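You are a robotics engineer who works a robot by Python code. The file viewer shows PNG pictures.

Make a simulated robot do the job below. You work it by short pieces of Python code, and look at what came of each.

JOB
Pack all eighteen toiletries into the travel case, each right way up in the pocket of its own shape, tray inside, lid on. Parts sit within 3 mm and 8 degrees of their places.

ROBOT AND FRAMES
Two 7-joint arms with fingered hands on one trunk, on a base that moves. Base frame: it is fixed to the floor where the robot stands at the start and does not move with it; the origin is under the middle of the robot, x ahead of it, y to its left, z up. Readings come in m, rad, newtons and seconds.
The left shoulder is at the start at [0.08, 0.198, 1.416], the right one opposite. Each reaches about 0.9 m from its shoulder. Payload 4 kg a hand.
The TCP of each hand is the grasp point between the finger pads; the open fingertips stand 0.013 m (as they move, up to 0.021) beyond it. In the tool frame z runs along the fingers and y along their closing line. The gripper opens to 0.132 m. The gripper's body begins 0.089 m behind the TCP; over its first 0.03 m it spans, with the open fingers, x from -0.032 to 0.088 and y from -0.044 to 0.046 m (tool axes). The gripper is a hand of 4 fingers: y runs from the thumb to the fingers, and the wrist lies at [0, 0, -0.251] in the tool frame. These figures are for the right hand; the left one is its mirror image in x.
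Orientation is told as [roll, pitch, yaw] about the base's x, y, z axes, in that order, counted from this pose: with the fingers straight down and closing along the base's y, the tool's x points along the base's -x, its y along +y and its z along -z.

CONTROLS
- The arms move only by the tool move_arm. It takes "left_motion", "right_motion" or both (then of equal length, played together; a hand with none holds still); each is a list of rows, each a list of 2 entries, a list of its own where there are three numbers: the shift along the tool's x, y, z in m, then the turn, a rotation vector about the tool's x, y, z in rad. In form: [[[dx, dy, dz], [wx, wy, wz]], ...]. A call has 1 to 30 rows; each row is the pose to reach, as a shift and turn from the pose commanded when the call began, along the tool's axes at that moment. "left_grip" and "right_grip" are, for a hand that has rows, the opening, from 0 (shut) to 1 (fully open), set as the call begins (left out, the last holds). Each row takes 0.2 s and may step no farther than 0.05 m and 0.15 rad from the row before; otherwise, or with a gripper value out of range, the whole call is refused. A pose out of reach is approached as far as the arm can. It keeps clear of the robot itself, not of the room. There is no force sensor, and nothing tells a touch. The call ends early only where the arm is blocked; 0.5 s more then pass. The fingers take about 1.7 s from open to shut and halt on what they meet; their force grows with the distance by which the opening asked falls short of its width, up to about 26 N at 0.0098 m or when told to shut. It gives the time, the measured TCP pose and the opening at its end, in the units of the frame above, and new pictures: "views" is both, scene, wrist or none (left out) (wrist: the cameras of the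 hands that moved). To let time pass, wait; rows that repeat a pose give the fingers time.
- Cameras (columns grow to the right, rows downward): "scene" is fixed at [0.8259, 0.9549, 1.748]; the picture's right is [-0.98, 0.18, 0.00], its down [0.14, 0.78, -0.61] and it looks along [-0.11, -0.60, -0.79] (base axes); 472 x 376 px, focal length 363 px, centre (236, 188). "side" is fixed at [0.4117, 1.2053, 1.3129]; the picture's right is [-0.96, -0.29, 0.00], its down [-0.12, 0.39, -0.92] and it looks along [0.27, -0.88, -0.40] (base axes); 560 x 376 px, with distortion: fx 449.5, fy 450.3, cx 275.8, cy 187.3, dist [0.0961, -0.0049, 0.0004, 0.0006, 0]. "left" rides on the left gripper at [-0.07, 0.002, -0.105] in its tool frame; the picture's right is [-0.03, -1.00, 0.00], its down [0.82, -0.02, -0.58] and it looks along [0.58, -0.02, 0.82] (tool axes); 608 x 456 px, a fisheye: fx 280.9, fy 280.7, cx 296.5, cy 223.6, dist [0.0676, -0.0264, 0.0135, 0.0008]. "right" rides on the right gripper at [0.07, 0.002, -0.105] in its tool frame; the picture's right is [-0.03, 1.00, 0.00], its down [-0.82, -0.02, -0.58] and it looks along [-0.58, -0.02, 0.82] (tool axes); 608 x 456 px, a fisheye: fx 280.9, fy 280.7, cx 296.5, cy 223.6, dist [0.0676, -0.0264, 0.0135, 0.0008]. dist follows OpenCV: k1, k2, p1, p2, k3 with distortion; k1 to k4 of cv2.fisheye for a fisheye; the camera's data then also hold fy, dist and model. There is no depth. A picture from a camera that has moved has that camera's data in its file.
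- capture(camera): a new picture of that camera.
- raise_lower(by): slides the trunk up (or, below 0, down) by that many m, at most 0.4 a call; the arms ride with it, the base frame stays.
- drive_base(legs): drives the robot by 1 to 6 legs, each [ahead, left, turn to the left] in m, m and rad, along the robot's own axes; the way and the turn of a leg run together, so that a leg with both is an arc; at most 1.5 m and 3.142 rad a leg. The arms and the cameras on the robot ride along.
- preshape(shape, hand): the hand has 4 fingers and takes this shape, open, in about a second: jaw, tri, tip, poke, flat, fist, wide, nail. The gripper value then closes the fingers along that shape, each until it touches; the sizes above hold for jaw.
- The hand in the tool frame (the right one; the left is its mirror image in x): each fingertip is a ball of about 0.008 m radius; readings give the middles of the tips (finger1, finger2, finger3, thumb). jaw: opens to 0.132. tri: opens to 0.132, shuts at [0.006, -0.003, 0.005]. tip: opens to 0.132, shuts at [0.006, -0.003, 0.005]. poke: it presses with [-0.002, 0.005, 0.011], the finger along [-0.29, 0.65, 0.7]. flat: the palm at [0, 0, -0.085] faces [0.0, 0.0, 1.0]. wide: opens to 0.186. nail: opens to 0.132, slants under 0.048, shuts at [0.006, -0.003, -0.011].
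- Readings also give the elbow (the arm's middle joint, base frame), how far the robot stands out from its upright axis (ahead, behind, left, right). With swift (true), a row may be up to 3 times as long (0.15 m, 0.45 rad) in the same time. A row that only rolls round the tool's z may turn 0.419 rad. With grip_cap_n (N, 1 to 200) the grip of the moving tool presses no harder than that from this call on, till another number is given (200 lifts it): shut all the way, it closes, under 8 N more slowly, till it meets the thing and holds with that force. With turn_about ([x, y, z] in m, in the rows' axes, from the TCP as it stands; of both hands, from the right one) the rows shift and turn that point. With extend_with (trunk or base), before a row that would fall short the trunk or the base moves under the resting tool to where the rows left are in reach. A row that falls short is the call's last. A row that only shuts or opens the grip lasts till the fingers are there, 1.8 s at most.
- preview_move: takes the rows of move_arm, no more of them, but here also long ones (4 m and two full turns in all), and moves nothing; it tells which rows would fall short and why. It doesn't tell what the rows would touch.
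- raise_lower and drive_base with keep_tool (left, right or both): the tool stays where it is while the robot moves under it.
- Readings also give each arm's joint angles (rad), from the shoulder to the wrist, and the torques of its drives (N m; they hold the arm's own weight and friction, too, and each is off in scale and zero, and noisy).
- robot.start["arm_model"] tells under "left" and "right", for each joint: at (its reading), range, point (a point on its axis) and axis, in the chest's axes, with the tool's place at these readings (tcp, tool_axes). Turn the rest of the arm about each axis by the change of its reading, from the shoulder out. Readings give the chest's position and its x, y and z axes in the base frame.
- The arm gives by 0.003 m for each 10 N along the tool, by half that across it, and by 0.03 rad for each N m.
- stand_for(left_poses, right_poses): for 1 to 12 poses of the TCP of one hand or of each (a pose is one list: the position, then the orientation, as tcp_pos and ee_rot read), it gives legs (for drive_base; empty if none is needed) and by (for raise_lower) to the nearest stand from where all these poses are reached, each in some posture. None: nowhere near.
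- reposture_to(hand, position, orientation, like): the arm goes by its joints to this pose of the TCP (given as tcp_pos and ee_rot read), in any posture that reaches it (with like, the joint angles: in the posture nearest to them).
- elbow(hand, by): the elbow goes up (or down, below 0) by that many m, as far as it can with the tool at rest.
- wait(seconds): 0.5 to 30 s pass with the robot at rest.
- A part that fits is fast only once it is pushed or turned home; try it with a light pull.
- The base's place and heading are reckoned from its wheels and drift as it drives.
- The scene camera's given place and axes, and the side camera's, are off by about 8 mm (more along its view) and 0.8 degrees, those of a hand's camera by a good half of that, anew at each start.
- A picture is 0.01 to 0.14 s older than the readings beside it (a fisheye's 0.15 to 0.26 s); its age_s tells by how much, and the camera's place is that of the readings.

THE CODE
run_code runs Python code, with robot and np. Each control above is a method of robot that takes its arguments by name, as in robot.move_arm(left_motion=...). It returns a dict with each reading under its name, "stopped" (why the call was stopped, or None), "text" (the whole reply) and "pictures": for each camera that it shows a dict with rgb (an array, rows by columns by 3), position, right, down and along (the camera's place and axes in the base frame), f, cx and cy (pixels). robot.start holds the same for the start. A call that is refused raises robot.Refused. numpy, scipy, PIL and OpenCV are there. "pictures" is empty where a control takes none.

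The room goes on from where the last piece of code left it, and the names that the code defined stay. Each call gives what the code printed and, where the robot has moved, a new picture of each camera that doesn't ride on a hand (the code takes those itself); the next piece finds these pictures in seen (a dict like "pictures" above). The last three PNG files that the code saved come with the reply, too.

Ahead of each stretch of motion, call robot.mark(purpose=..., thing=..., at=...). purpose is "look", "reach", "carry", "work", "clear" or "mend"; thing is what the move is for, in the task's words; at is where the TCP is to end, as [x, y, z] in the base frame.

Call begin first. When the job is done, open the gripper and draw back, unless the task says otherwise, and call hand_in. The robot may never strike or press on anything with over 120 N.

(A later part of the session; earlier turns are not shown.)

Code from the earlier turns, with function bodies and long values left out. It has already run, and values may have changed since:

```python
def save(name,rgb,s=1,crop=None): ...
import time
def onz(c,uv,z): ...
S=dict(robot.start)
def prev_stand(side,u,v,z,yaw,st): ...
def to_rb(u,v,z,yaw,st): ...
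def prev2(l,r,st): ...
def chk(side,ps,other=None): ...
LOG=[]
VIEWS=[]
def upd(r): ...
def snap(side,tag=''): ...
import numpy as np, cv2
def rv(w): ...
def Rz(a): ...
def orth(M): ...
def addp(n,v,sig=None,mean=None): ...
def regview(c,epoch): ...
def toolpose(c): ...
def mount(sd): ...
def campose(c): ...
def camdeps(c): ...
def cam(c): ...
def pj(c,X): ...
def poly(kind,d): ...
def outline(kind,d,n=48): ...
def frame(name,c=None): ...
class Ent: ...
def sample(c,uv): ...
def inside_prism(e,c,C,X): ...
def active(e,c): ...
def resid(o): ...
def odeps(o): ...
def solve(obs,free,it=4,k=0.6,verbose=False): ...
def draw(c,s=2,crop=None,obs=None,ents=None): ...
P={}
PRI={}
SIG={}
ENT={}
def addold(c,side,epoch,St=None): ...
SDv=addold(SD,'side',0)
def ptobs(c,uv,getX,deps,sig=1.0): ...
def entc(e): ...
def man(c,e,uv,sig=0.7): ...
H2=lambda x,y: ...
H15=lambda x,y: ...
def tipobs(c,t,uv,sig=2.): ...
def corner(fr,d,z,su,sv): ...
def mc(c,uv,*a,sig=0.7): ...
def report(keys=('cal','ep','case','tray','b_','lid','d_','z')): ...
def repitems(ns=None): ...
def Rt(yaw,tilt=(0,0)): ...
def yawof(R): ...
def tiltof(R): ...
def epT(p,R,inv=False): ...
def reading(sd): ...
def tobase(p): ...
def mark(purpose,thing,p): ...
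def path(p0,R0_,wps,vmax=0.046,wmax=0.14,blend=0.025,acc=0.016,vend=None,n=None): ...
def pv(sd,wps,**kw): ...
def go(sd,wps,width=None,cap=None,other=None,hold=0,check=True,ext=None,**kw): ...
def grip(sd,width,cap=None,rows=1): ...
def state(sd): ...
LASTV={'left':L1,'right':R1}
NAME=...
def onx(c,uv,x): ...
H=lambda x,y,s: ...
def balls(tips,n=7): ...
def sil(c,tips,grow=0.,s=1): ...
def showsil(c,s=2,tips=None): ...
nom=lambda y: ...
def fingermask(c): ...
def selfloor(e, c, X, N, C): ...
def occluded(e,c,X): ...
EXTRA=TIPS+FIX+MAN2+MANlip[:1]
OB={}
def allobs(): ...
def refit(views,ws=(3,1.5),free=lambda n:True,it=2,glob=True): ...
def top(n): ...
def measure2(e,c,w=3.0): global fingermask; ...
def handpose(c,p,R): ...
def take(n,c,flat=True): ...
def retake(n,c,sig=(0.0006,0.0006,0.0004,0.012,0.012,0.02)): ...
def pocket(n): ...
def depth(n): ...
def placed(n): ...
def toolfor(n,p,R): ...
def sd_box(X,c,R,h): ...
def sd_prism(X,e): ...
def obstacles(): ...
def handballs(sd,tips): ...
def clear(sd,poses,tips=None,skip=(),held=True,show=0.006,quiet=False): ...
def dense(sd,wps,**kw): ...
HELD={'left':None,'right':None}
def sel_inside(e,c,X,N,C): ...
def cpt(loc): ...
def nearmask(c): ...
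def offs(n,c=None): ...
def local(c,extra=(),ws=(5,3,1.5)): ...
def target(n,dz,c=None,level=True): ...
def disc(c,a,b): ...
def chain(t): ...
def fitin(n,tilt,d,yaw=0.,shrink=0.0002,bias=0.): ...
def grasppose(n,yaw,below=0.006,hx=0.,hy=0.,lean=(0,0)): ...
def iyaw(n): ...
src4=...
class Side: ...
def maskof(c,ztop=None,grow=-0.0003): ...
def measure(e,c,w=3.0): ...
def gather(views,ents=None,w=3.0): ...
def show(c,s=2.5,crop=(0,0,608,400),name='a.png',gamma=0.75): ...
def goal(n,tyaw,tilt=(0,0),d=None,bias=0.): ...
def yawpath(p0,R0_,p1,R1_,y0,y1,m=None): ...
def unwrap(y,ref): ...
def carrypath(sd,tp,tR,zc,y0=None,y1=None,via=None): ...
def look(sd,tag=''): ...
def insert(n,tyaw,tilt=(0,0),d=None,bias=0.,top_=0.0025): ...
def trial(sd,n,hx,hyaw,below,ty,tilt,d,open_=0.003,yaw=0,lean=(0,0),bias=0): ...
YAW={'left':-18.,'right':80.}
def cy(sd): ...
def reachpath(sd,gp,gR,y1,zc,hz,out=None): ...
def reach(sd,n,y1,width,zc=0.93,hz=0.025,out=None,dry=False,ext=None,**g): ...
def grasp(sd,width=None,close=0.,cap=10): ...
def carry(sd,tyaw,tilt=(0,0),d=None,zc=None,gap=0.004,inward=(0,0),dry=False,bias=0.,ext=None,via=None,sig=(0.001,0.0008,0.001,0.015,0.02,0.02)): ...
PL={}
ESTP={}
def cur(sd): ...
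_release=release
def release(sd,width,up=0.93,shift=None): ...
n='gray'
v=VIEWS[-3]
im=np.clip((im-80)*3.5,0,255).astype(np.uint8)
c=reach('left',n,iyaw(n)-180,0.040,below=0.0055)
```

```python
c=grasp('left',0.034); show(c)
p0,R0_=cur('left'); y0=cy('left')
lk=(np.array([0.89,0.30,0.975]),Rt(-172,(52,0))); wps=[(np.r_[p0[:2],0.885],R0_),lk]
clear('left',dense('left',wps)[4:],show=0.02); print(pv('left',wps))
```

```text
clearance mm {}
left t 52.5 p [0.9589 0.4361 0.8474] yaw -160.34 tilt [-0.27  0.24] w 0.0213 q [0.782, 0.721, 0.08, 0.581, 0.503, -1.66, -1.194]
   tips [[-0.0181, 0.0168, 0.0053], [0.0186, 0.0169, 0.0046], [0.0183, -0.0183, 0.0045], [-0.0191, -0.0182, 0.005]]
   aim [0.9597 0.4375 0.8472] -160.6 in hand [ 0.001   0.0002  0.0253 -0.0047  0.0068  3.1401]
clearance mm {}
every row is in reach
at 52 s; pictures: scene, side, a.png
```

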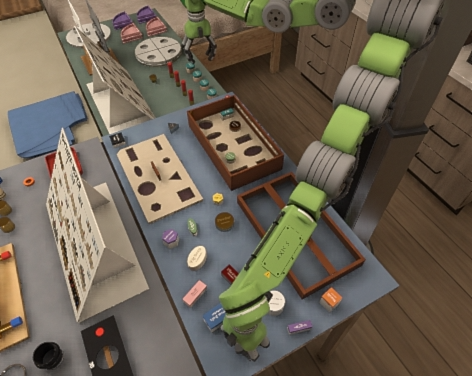

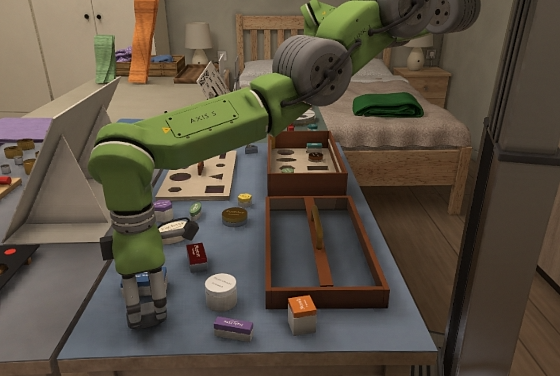

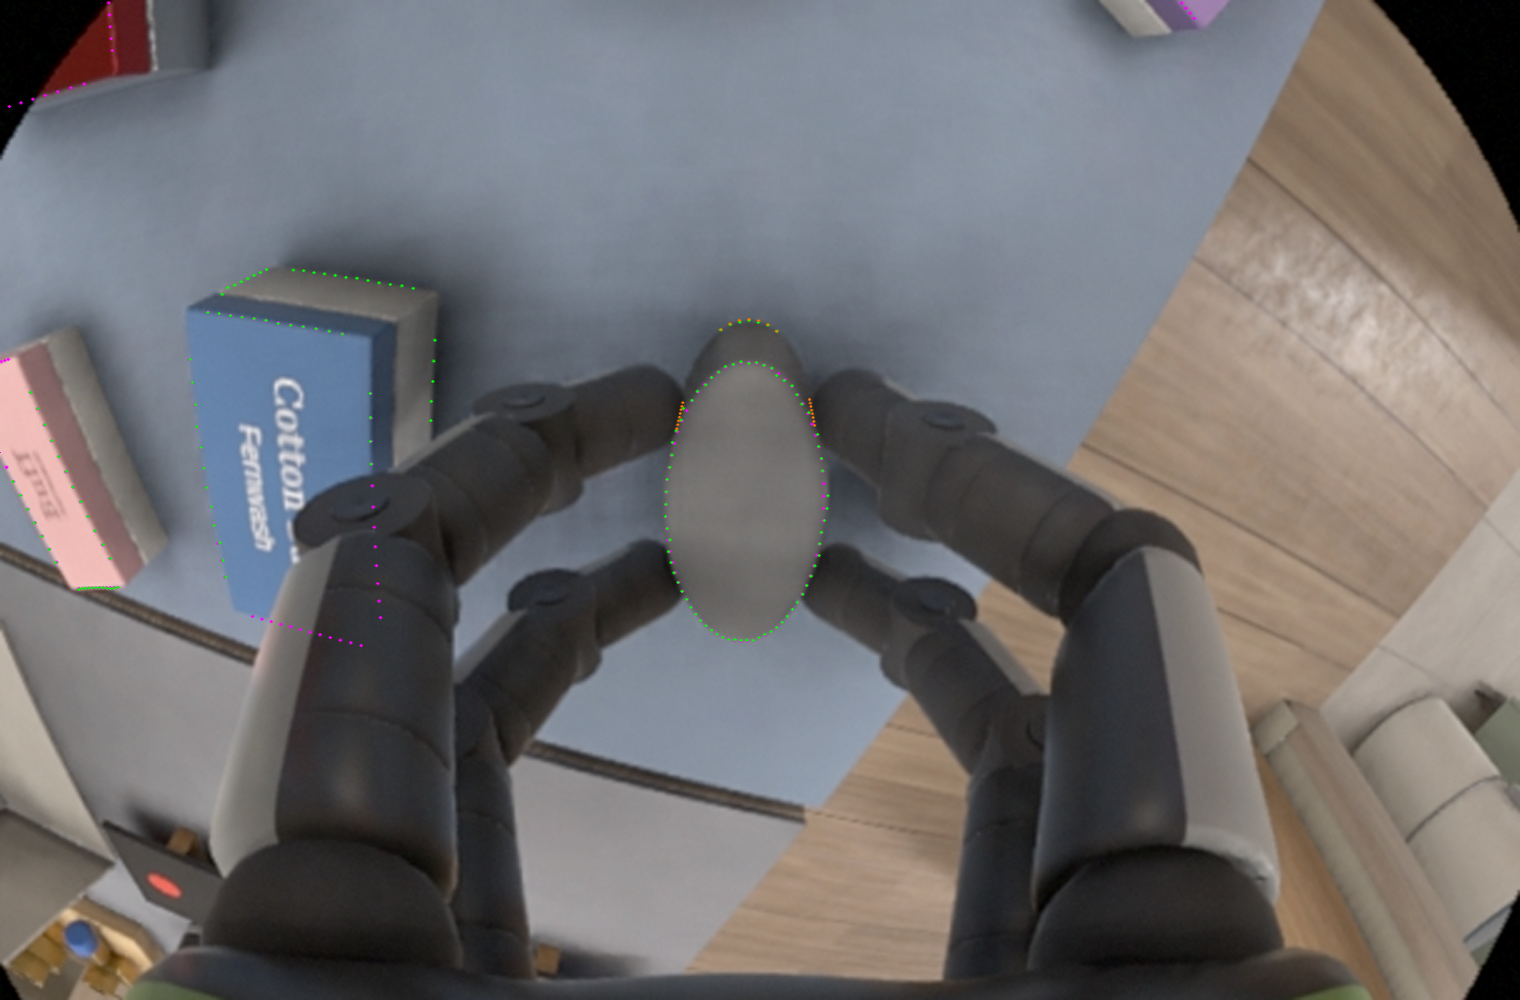

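```python
lk=(np.array([0.90,0.39,0.98]),Rt(-172,(56,0))); wps=[(np.r_[p0[:2],0.885],R0_),lk]
clear('left',dense('left',wps)[4:],show=0.02)
mark('look','underside of the grey oval stone',lk[0]); go('left',wps,hold=1); YAW['left']=-172
time.sleep(.4); sv=robot.capture(camera='side')['pictures']['side']
q=pj(SDv,lk[0]+lk[1]@[0,0,0.025])[0].astype(int); print(q)
im=sv['rgb'][q[1]-45:q[1]+35,q[0]-50:q[0]+50]; save('a.png',(255*np.clip(im/160.,0,1)**.7).astype(np.uint8),10)
```

```text
clearance mm {}
[180 233]
at 56 s; pictures: scene, side, a.png
```

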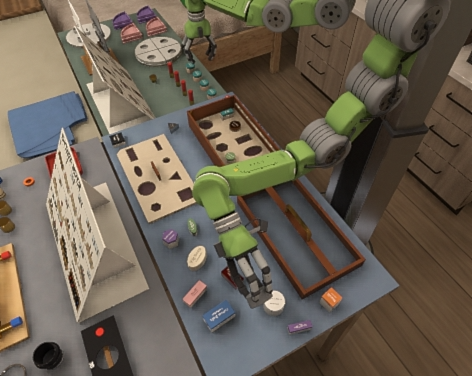

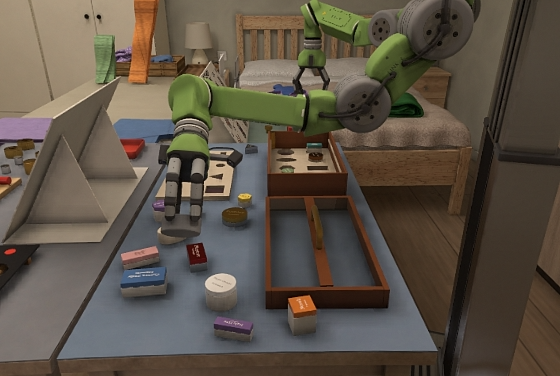

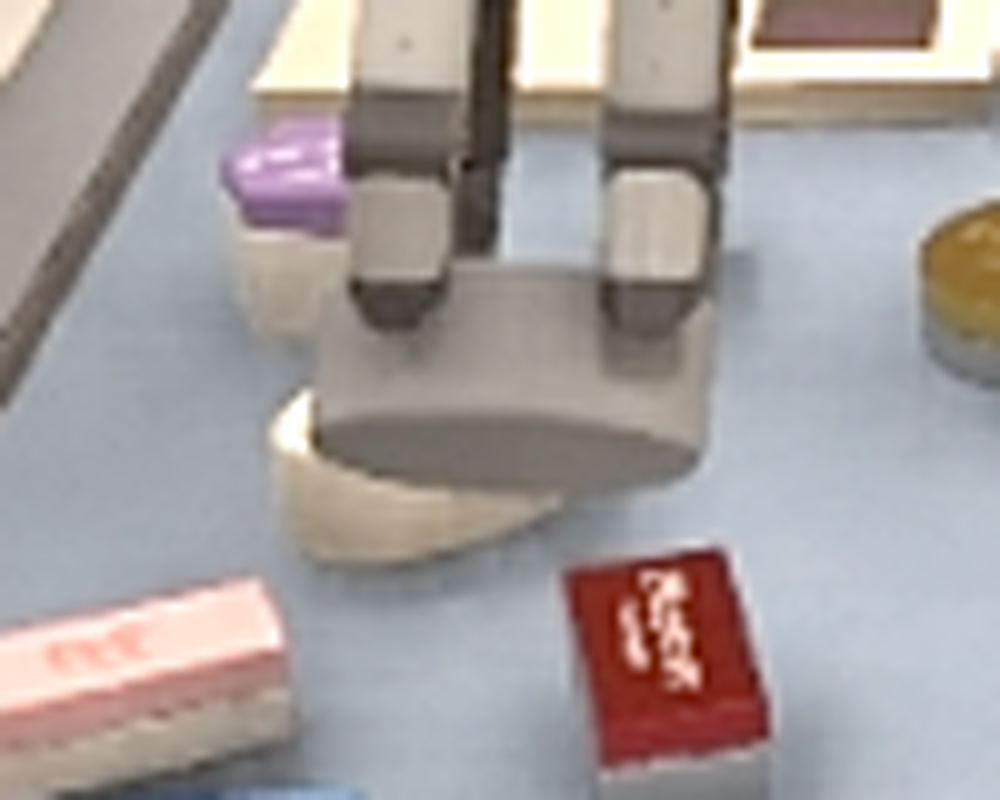

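```python
def via_direct(wps): 
    b,hov=wps[-2],wps[-1]; p0,R0_=cur('left'); return [(p0*0.3+b[0]*0.7,b[1]),b,hov]
carry('left',-180,dry=True,via=via_direct)
c=carry('left',-180,via=via_direct,sig=(0.001,0.001,0.001,0.03,0.02,0.02)); show(c)
```

```text
clearance mm {}
clearance mm {'insert': 1.4}
every row is in reach 0.001457935009089216
clearance mm {}
clearance mm {'insert': 1.4}
(12383, 0.12225172993218203)
gray foot - pocket mm [-0.57 -1.2   6.26] yaw -0.45 tilt [-1.56  2.92] hand [ 0.0018  0.0008  0.0243  0.0223 -0.0448  3.1319] view [ 0.0001  0.0003 -0.      0.0009 -0.0007  0.0006]
left t 60.5 p [ 0.7091 -0.2373  0.8716] yaw 179.55 tilt [-0.3   0.34] w 0.0206 q [-0.735, 0.204, 0.642, 0.723, 0.621, -1.906, 0.086]
   tips [[-0.0181, 0.0168, 0.0053], [0.0186, 0.0169, 0.0046], [0.0183, -0.0183, 0.0045], [-0.0193, -0.0166, 0.0058]]
at 60 s; pictures: scene, side, a.png
```

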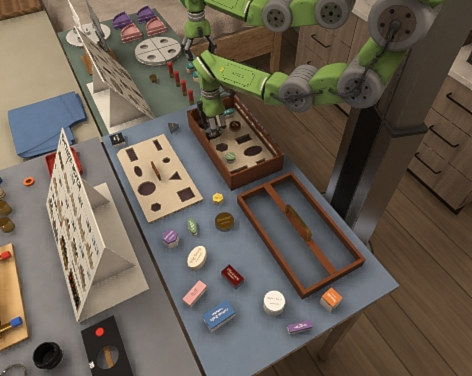

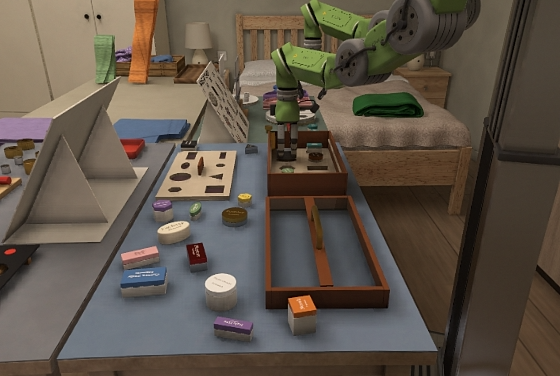

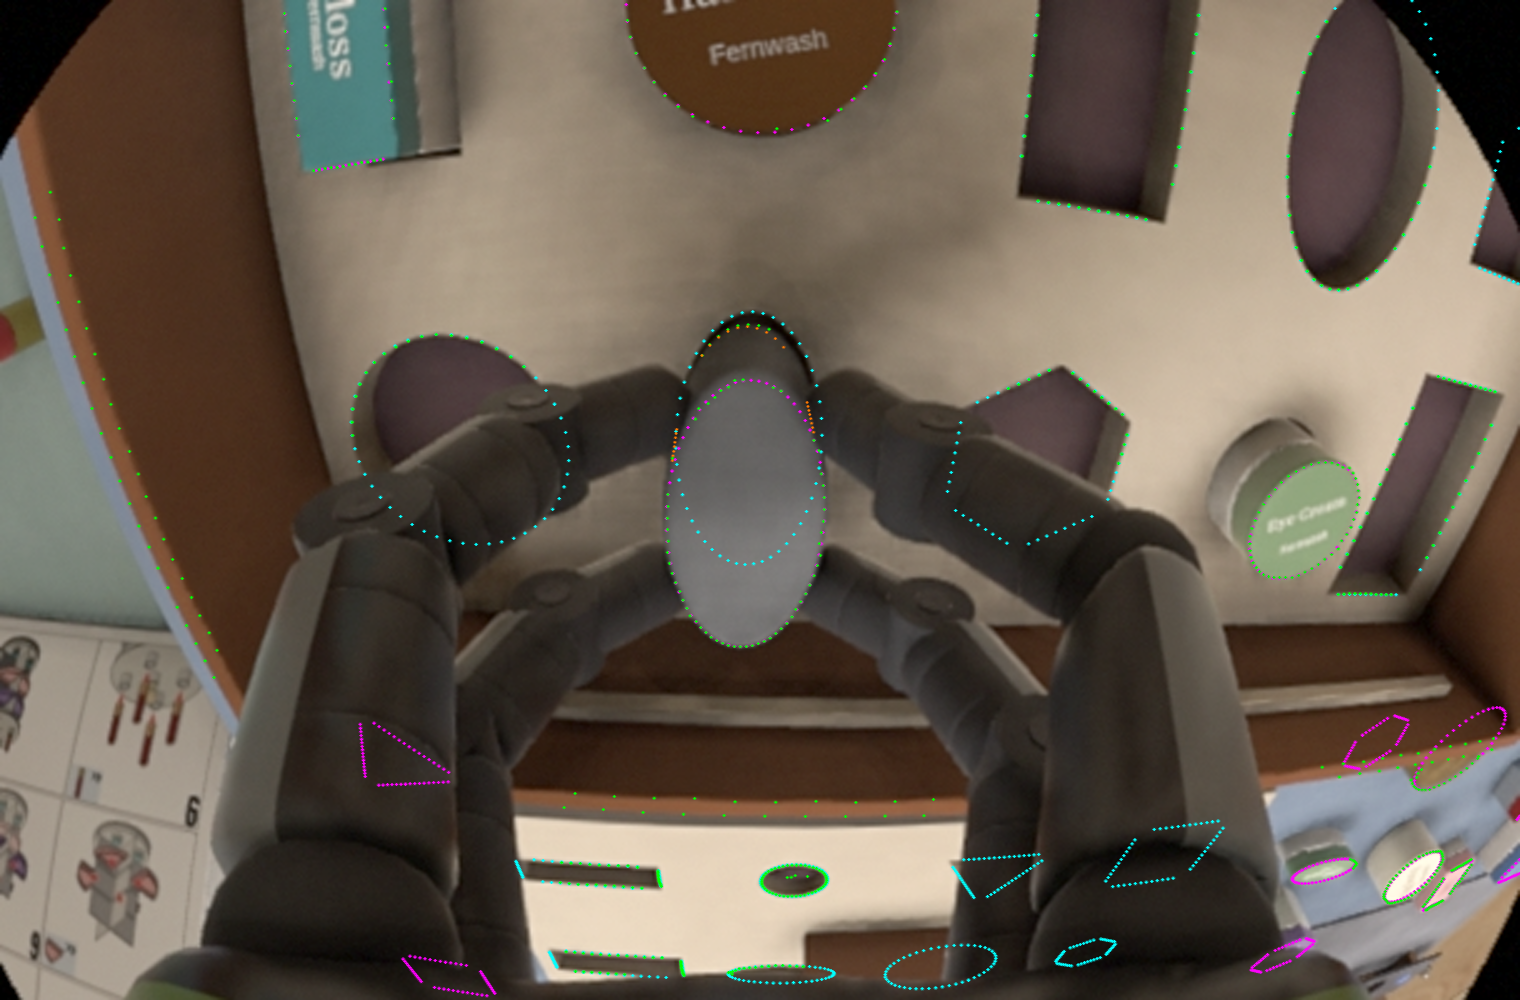

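```python
src4=src4.replace("np.clip(a@col/(col@col),0.78,1.2)","np.clip(a@col/(col@col),0.55,1.4)").replace("(7 if e.mode=='pocket' else 3.5)","(7 if e.mode=='pocket' else 2.2)"); exec(src4)
k=ENT[n].fr; k0=[o for o in EXTRA if o.get('tie')==k][0]['deps'][1]; P[k]=P[k0]+[0.002,0,0,0,0,0]
print(local(c,ws=(4,3,2,1.5))); offs(n); print(SIG[k])
crop=(230,100,370,275)
raw=cv2.resize((255*np.clip(c['rgb'][crop[1]:crop[3],crop[0]:crop[2]]/150.,0,1)**.7).astype(np.uint8),None,fx=6,fy=6,interpolation=cv2.INTER_CUBIC)
save('a.png',np.hstack([raw,show(c,6,crop,None)]))
```

```text
(659, 0.12704255449079982)
gray foot - pocket mm [-0.68 -0.76  6.34] yaw -0.18 tilt [-0.25  0.78] hand [ 0.0017  0.0004  0.0242 -0.0007 -0.0076  3.1361] view [ 0.0001  0.0003  0.      0.0009 -0.0007  0.0005]
[0.0002 0.0002 0.0002 0.0104 0.0049 0.0032]
at 60 s; pictures: a.png
```

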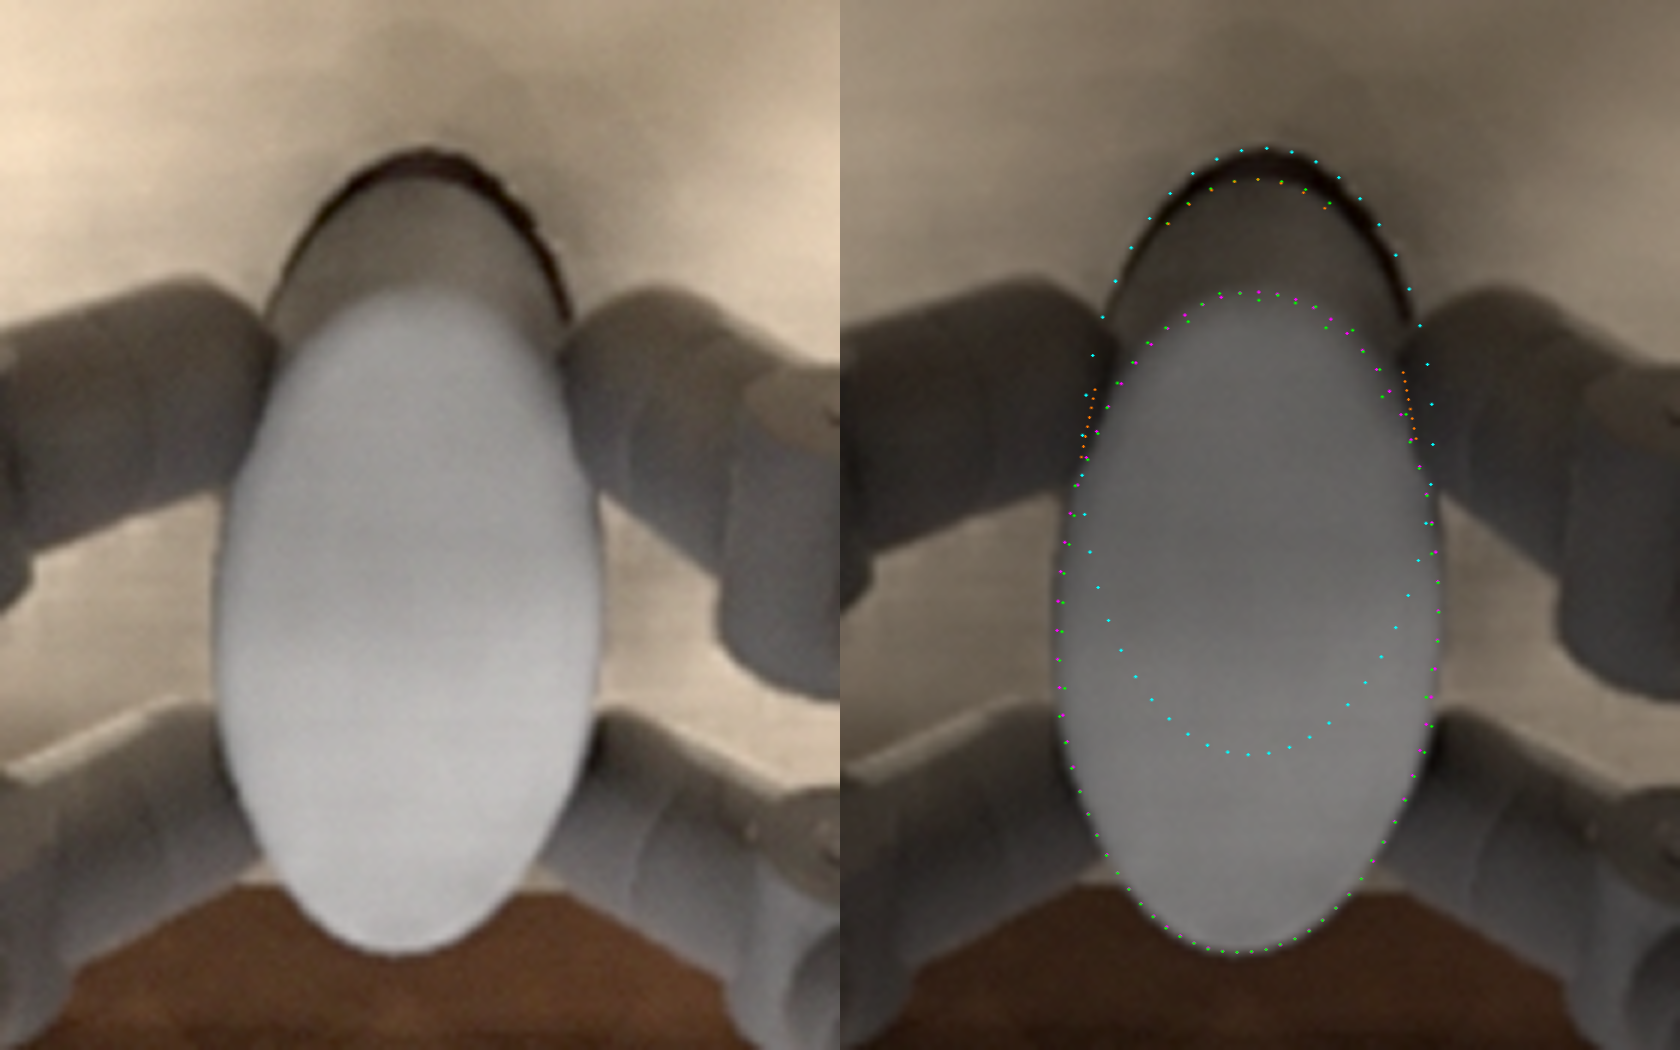

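```python
c=insert(n,-180,(0,0),0.009); show(c)
```

```text
clearance mm {'insert': 1.3}
gray foot - pocket mm [-0.27  0.19 -7.57] yaw -0.23 tilt [-0.07  0.92] hand [ 0.0008  0.0004  0.0236 -0.0013 -0.0258  3.1346] view [ 0.0009  0.0006 -0.     -0.0002 -0.0001  0.0025]
left t 61.7 p [ 0.7101 -0.2364  0.8571] yaw 179.58 tilt [-0.16 -0.55] w 0.0205 q [-0.742, 0.218, 0.6, 0.714, 0.576, -1.845, 0.063]
   tips [[-0.0181, 0.0168, 0.0053], [0.0186, 0.0169, 0.0046], [0.0183, -0.0183, 0.0045], [-0.0193, -0.0166, 0.0058]]
   aim [ 0.7094 -0.2366  0.8563] 179.72 [-0.04 -0.43] play 1.47
at 62 s; pictures: scene, side, a.png
```

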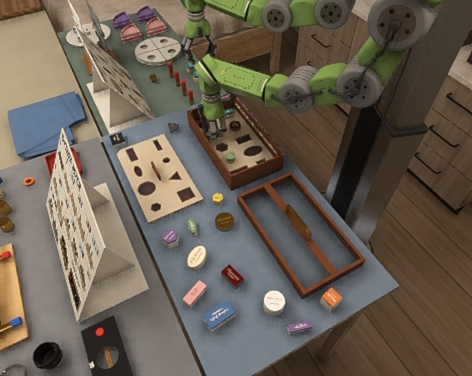

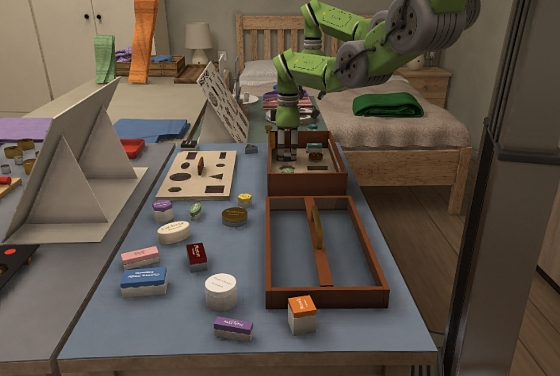

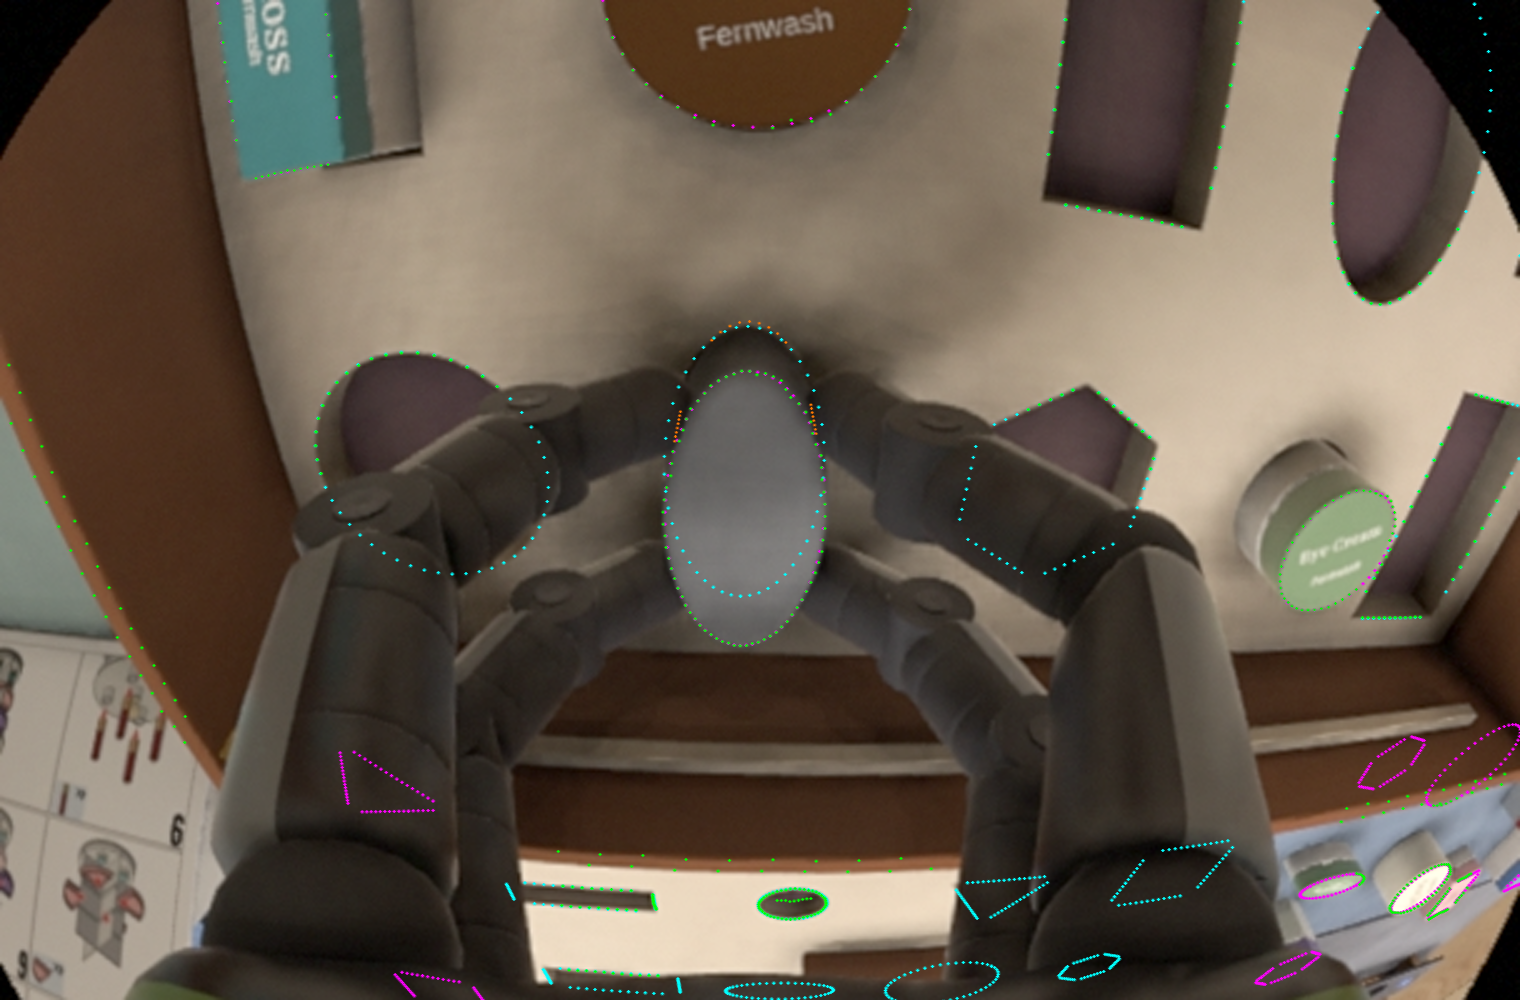

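```python
release('left',0.032)
n='white'
for y in (-135,): reach('left',n,y,0.054,dry=True)
p0,R0_=cur('left')
clear('left',[(p0+[0,0,z],R0_) for z in (0,.01,.02,.04)],nom(0.008+0.027),held=False,show=0.008)
```

```text
clearance mm {'white': 5.4}
every row is in reach
clearance mm {'insert': 2.8}
at 63 s; pictures: scene, side
```

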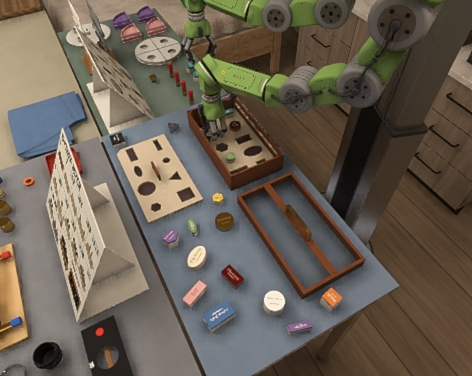

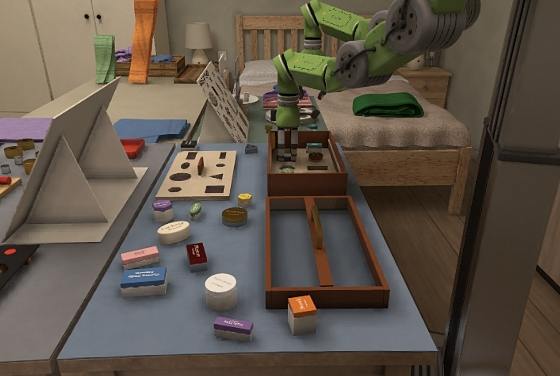

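```python
def hoverok(sd,n,c,tol=0.004):
    ob=[o for o in OB[c['id']] if o['e'] is ENT[n]]; r=np.abs(resid(ob[0])) if ob else np.array([9.]); print('   top edge points',len(r),'median',np.median(r).round(2))
    assert len(r)>=20 and np.median(r)<0.6,'poor fit'
c=reach('left',n,-135,0.054); a=show(c,2,name=None); hoverok('left',n,c)
c=grasp('left'); save('a.png',np.vstack([a[:600],show(c,2,name=None)[:600]]))
for t in (7,8,9): carry('left',-90,(0,-t),0.0095,dry=True,inward=(-0.005,0.004))
```

```text
clearance mm {'white': 5.4}
(13262, 0.12417954431238523)
left t 67.5 p [0.8467 0.3922 0.8845] yaw -135.10 tilt [0.01 0.05] w 0.053 q [0.805, -0.106, 0.838, 0.944, 0.695, -2.061, -0.581]
   tips [[-0.0181, 0.0349, 0.006], [0.0181, 0.0341, 0.005], [0.0181, -0.0351, 0.0048], [-0.0194, -0.0351, 0.0046]]
white   [0.8475 0.391 ] -2.2 top 0.8609 item [51.5] pocket [53.6] [ 0.0434 -0.1341] sd [0.1]
   top edge points 48 median 0.15
clearance mm {'white': 4.9}
left t 70.1 p [0.8478 0.3913 0.8594] yaw -135.10 tilt [-0.05  0.02] w 0.0358 q [0.801, -0.058, 0.723, 0.963, 0.658, -1.993, -0.614]
   tips [[-0.0185, 0.0248, 0.0051], [0.0187, 0.025, 0.0052], [0.018, -0.0248, 0.0053], [-0.0197, -0.0263, 0.005]]
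   aim [0.8475 0.391  0.8599] -135 in hand [-0.      0.0002  0.0378  0.0002  0.0006  2.319 ]
clearance mm {'wall_v-': 6.9, 'post': 7.4}
clearance mm {}
every row is in reach 0.0006625275011194705
clearance mm {'wall_v-': 6.9}
clearance mm {}
every row is in reach 0.0006302476892024336
clearance mm {'wall_v-': 6.9}
clearance mm {}
every row is in reach 0.000604424164729611
at 70 s; pictures: scene, side, a.png
```

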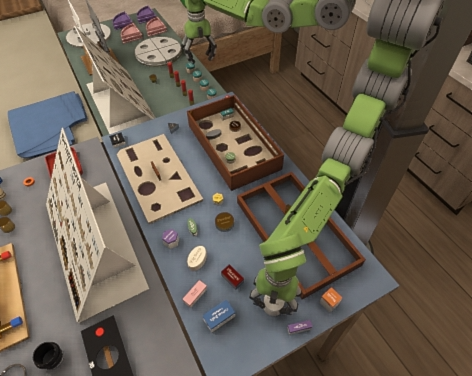

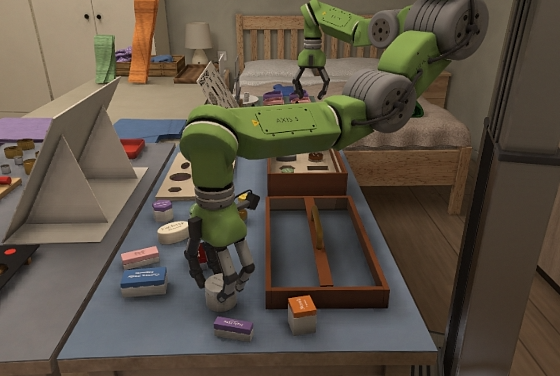

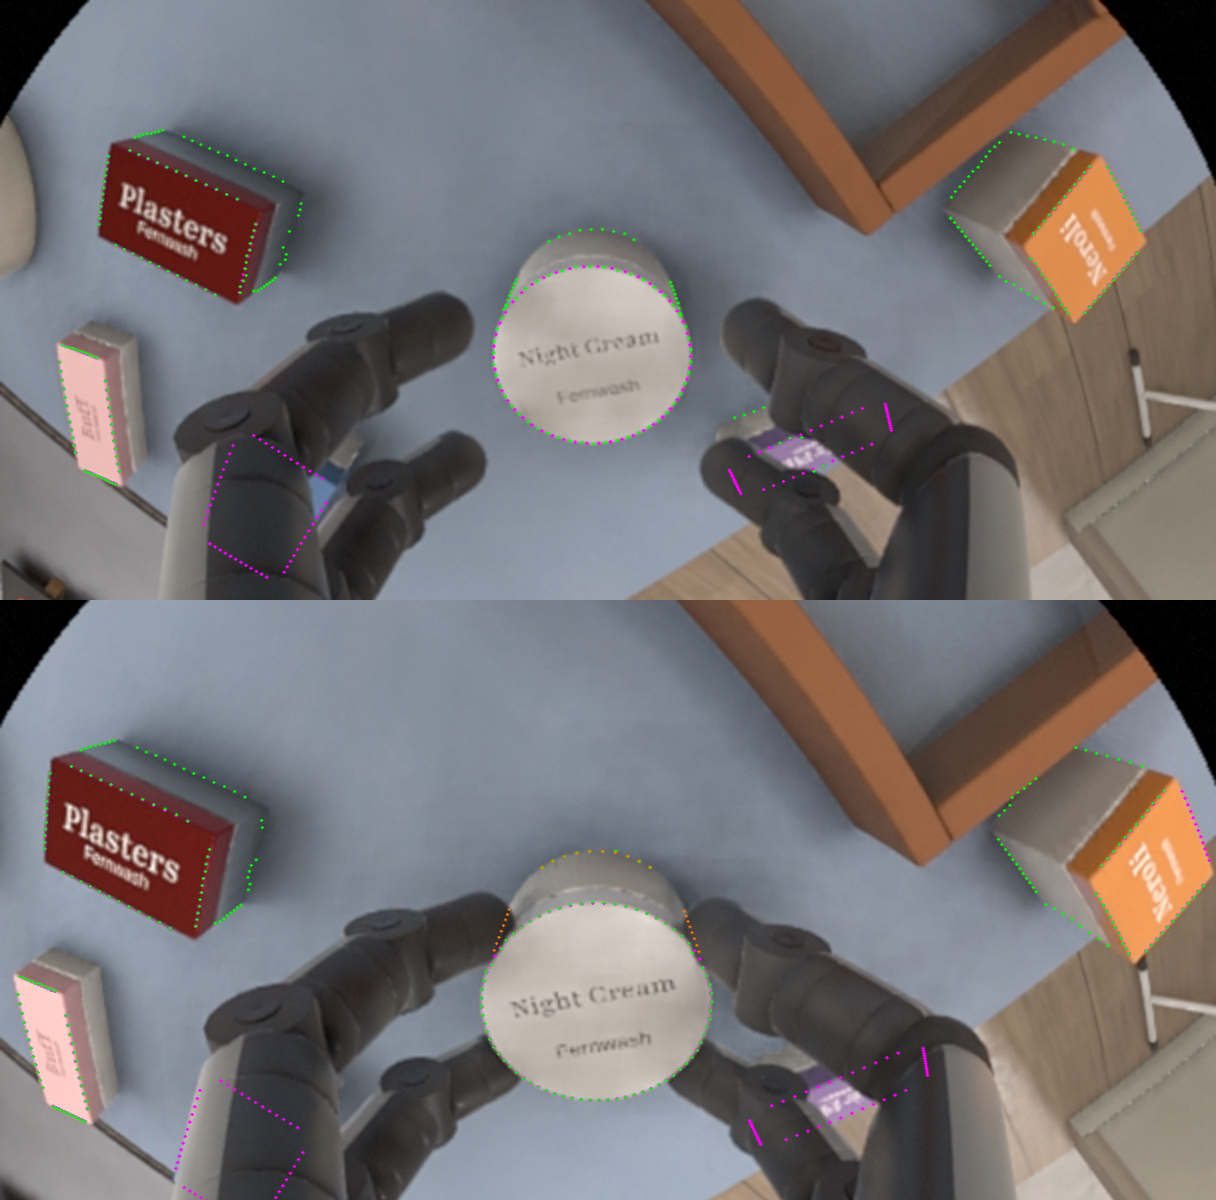

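```python
c=carry('left',-90,(0,-6.5),0.0095,inward=(-0.005,0.004)); show(c)
```

```text
clearance mm {'post': 6.9, 'wall_v-': 6.9}
clearance mm {}
(14200, 0.12441353203613865)
white foot - pocket mm [ 3.62 -2.11  6.12] yaw -0.00 tilt [ 0.34 -6.45] hand [0.0004 0.0005 0.0382 0.0001 0.0029 2.319 ] view [-0.0001 -0.0011 -0.0006  0.0008 -0.0008  0.0016]
left t 75.6 p [ 0.7094 -0.3064  0.885 ] yaw -89.71 tilt [ 0.18 -6.44] w 0.0354 q [-0.846, 0.457, 0.66, 0.314, 0.394, -1.658, 1.684]
   tips [[-0.0185, 0.0248, 0.0051], [0.0177, 0.0241, 0.0047], [0.018, -0.0248, 0.0053], [-0.019, -0.0247, 0.0056]]
at 76 s; pictures: scene, side, a.png
```

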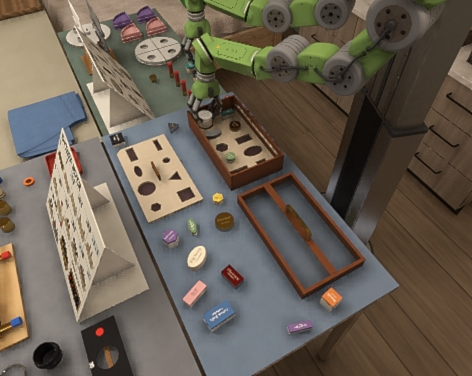

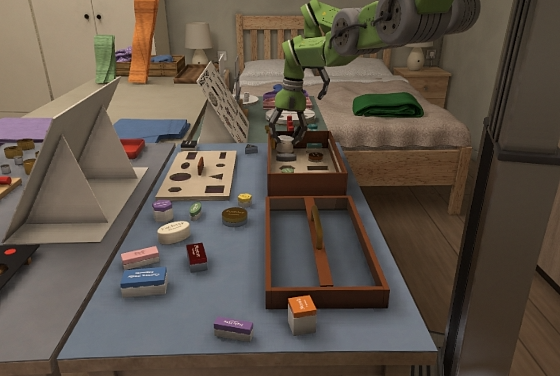

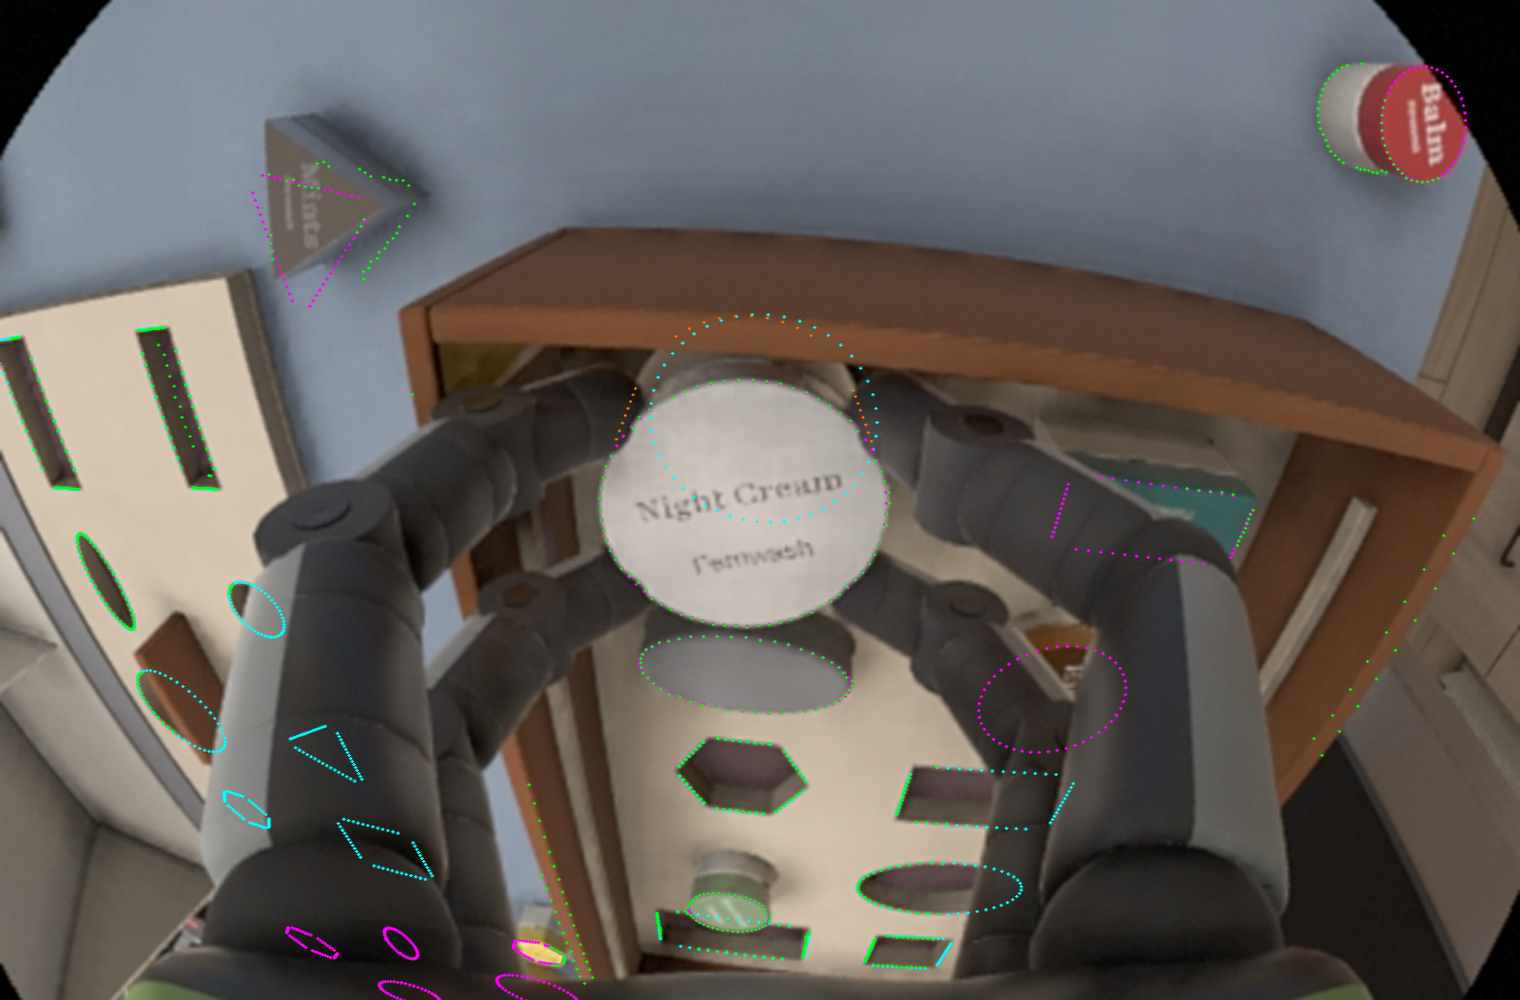

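```python
Vt=onz(cam(c),np.array([H(265,122,2.5),H(388,204,2.5),H(276,279,2.5)]),0.843); ce=Vt.mean(0); print(Vt,ce)
P['i_tri'][:2]=ce[:2]; P['i_tri'][3]=np.arctan2(*(Vt[2]-ce)[[1,0]]); P['_Htri'][0]=0.021; PRI['i_tri'][0][[0,1,3]]=P['i_tri'][[0,1,3]]
def refit_item(nm,ws=(4,2.5,1.5)):
    e=ENT[nm]
    for w in ws:
        for v in VIEWS:
            if v['id'] in OB: OB[v['id']]=[o for o in OB[v['id']] if o['e'].fr!=e.fr]+gather([v],[e],w)
        r=solve([o for o in allobs() if e.fr in odeps(o)],lambda k:k in(e.fr,e.z,e.dim),it=3)
    repitems([nm]); return r
print(refit_item('tri')); print(refit_item('pink')); print(refit_item('lip'))
print(refit([c],(1.5,),it=2)); offs(n)
c=insert(n,*PL['left']); show(c)
```

```text
[[ 0.8315 -0.3813  0.843 ]
 [ 0.7982 -0.357   0.843 ]
 [ 0.8369 -0.3413  0.843 ]] [ 0.8222 -0.3599  0.843 ]
tri     [ 0.823  -0.3599] 52.0 top 0.8428 item [47.5] pocket [52.8] [-0.051   0.0421] sd [0.2]
(274, 0.13160516583857274)
pink    [1.0135 0.2678] 23.7 top 0.8431 item [65.4 25.6] pocket [67.5 27.4] [ 0.0448 -0.1265] sd [0.1 0.1]
(530, 0.11595408539006213)
lip     [ 0.5701 -0.3988] -0.2 top 0.8467 item [25.2] pocket [27.3] [-0.0509 -0.0423] sd [0.1]
(123, 0.18974866032523413)
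(14404, 0.12275429291959666)
white foot - pocket mm [ 3.62 -2.06  6.11] yaw 0.00 tilt [ 0.32 -6.43] hand [ 0.0004  0.0005  0.0382 -0.0002  0.0025  2.319 ] view [-0.0001 -0.0011 -0.0005  0.0007 -0.0008  0.0017]
clearance mm {}
white foot - pocket mm [ 0.83  0.72 -4.2 ] yaw -0.00 tilt [-0.42 -6.72] hand [ 0.0003  0.0006  0.0383  0.0021 -0.0002  2.319 ] view [ 0.0001 -0.0011  0.0018  0.0011 -0.0003  0.001 ]
left t 76.7 p [ 0.7064 -0.3032  0.8748] yaw -90.19 tilt [-0.41 -6.6 ] w 0.0354 q [-0.85, 0.433, 0.653, 0.328, 0.38, -1.621, 1.665]
   tips [[-0.0185, 0.0248, 0.0051], [0.0177, 0.0241, 0.0047], [0.018, -0.0248, 0.0053], [-0.019, -0.0247, 0.0056]]
   aim [ 0.7063 -0.3041  0.8724] -90.01 [-0.21 -6.5 ] play 0.66
at 77 s; pictures: scene, side, a.png
```

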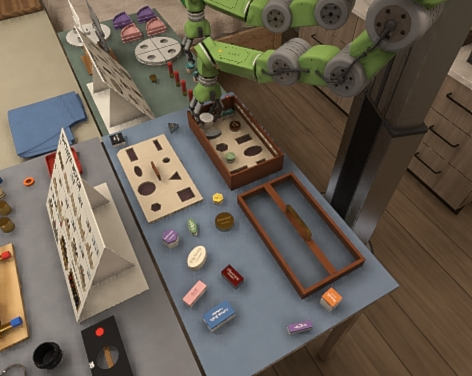

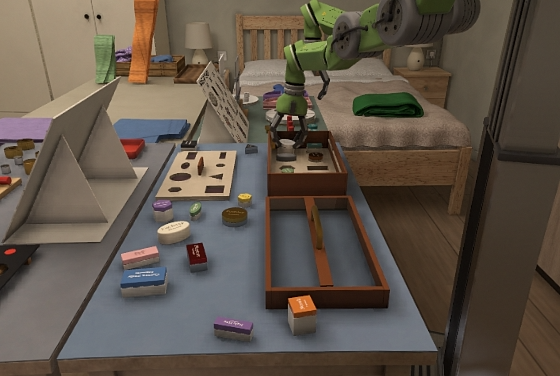

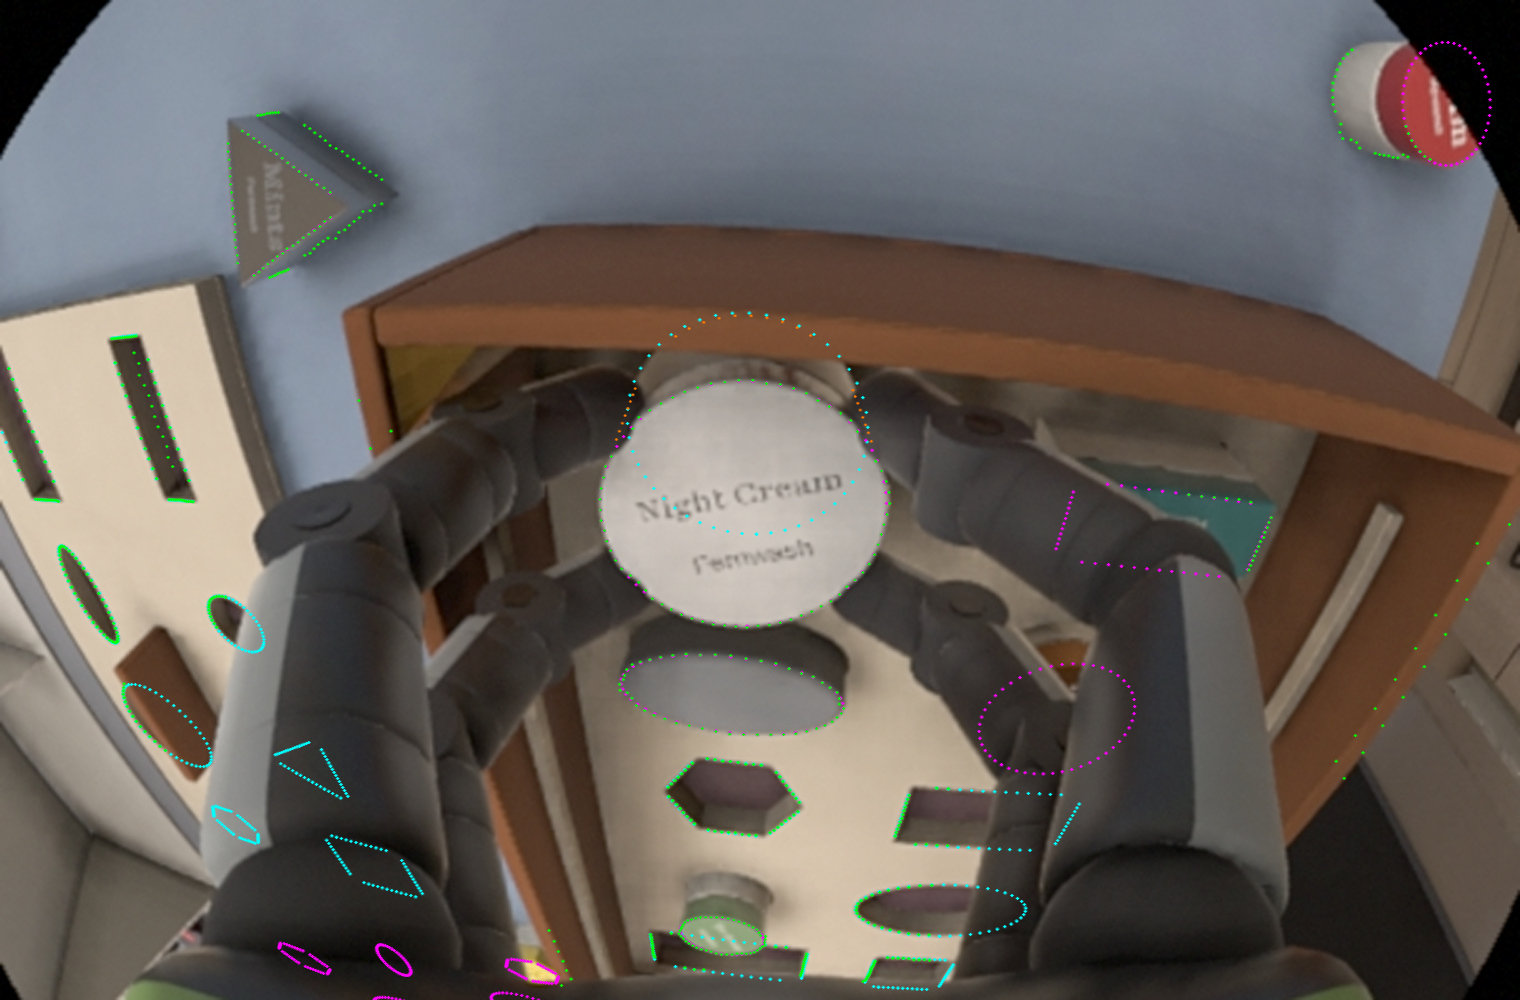

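```python
time.sleep(1); c2=look('left','in white again'); print(np.abs(c2['img']-c['img']).mean(),c2['age_s'],c['age_s'],c2['position']-c['position']); local(c2); offs(n); state('left')
print([ (l.get('t'),l.get('left_tcp_pos'),l.get('chest position')) for l in LOG[-3:]], S['left_joint torques'],LOG[-2]['left_joint torques'])
```

```text
0.79473615 0.222 0.222 [0. 0. 0.]
white foot - pocket mm [ 0.85  0.73 -4.2 ] yaw -0.00 tilt [-0.44 -6.75] hand [ 0.0003  0.0006  0.0383  0.0026 -0.0003  2.319 ] view [ 0.0001 -0.0011  0.0018  0.0011 -0.0002  0.0009]
left t 76.7 p [ 0.7064 -0.3032  0.8748] yaw -90.19 tilt [-0.42 -6.6 ] w 0.0354 q [-0.85, 0.433, 0.653, 0.328, 0.38, -1.621, 1.665]
   tips [[-0.0185, 0.0248, 0.0051], [0.0177, 0.0241, 0.0047], [0.018, -0.0248, 0.0053], [-0.019, -0.0247, 0.0056]]
[(70.1, [0.6813, 0.6386, 0.8599], [0.305, 0.1306, 1.407]), (75.6, [0.77, -0.0667, 0.8855], [0.3059, 0.1277, 1.4071]), (76.7, [0.7655, -0.0654, 0.873], [0.3058, 0.1276, 1.4071])] [0.84, 21.15, 17.89, 7.56, -0.13, 0.16, 0.05] [0.83, 22.03, 18.34, 7.62, -0.09, 0.06, 0.05]
at 77 s; pictures: none, as the robot has not moved
```

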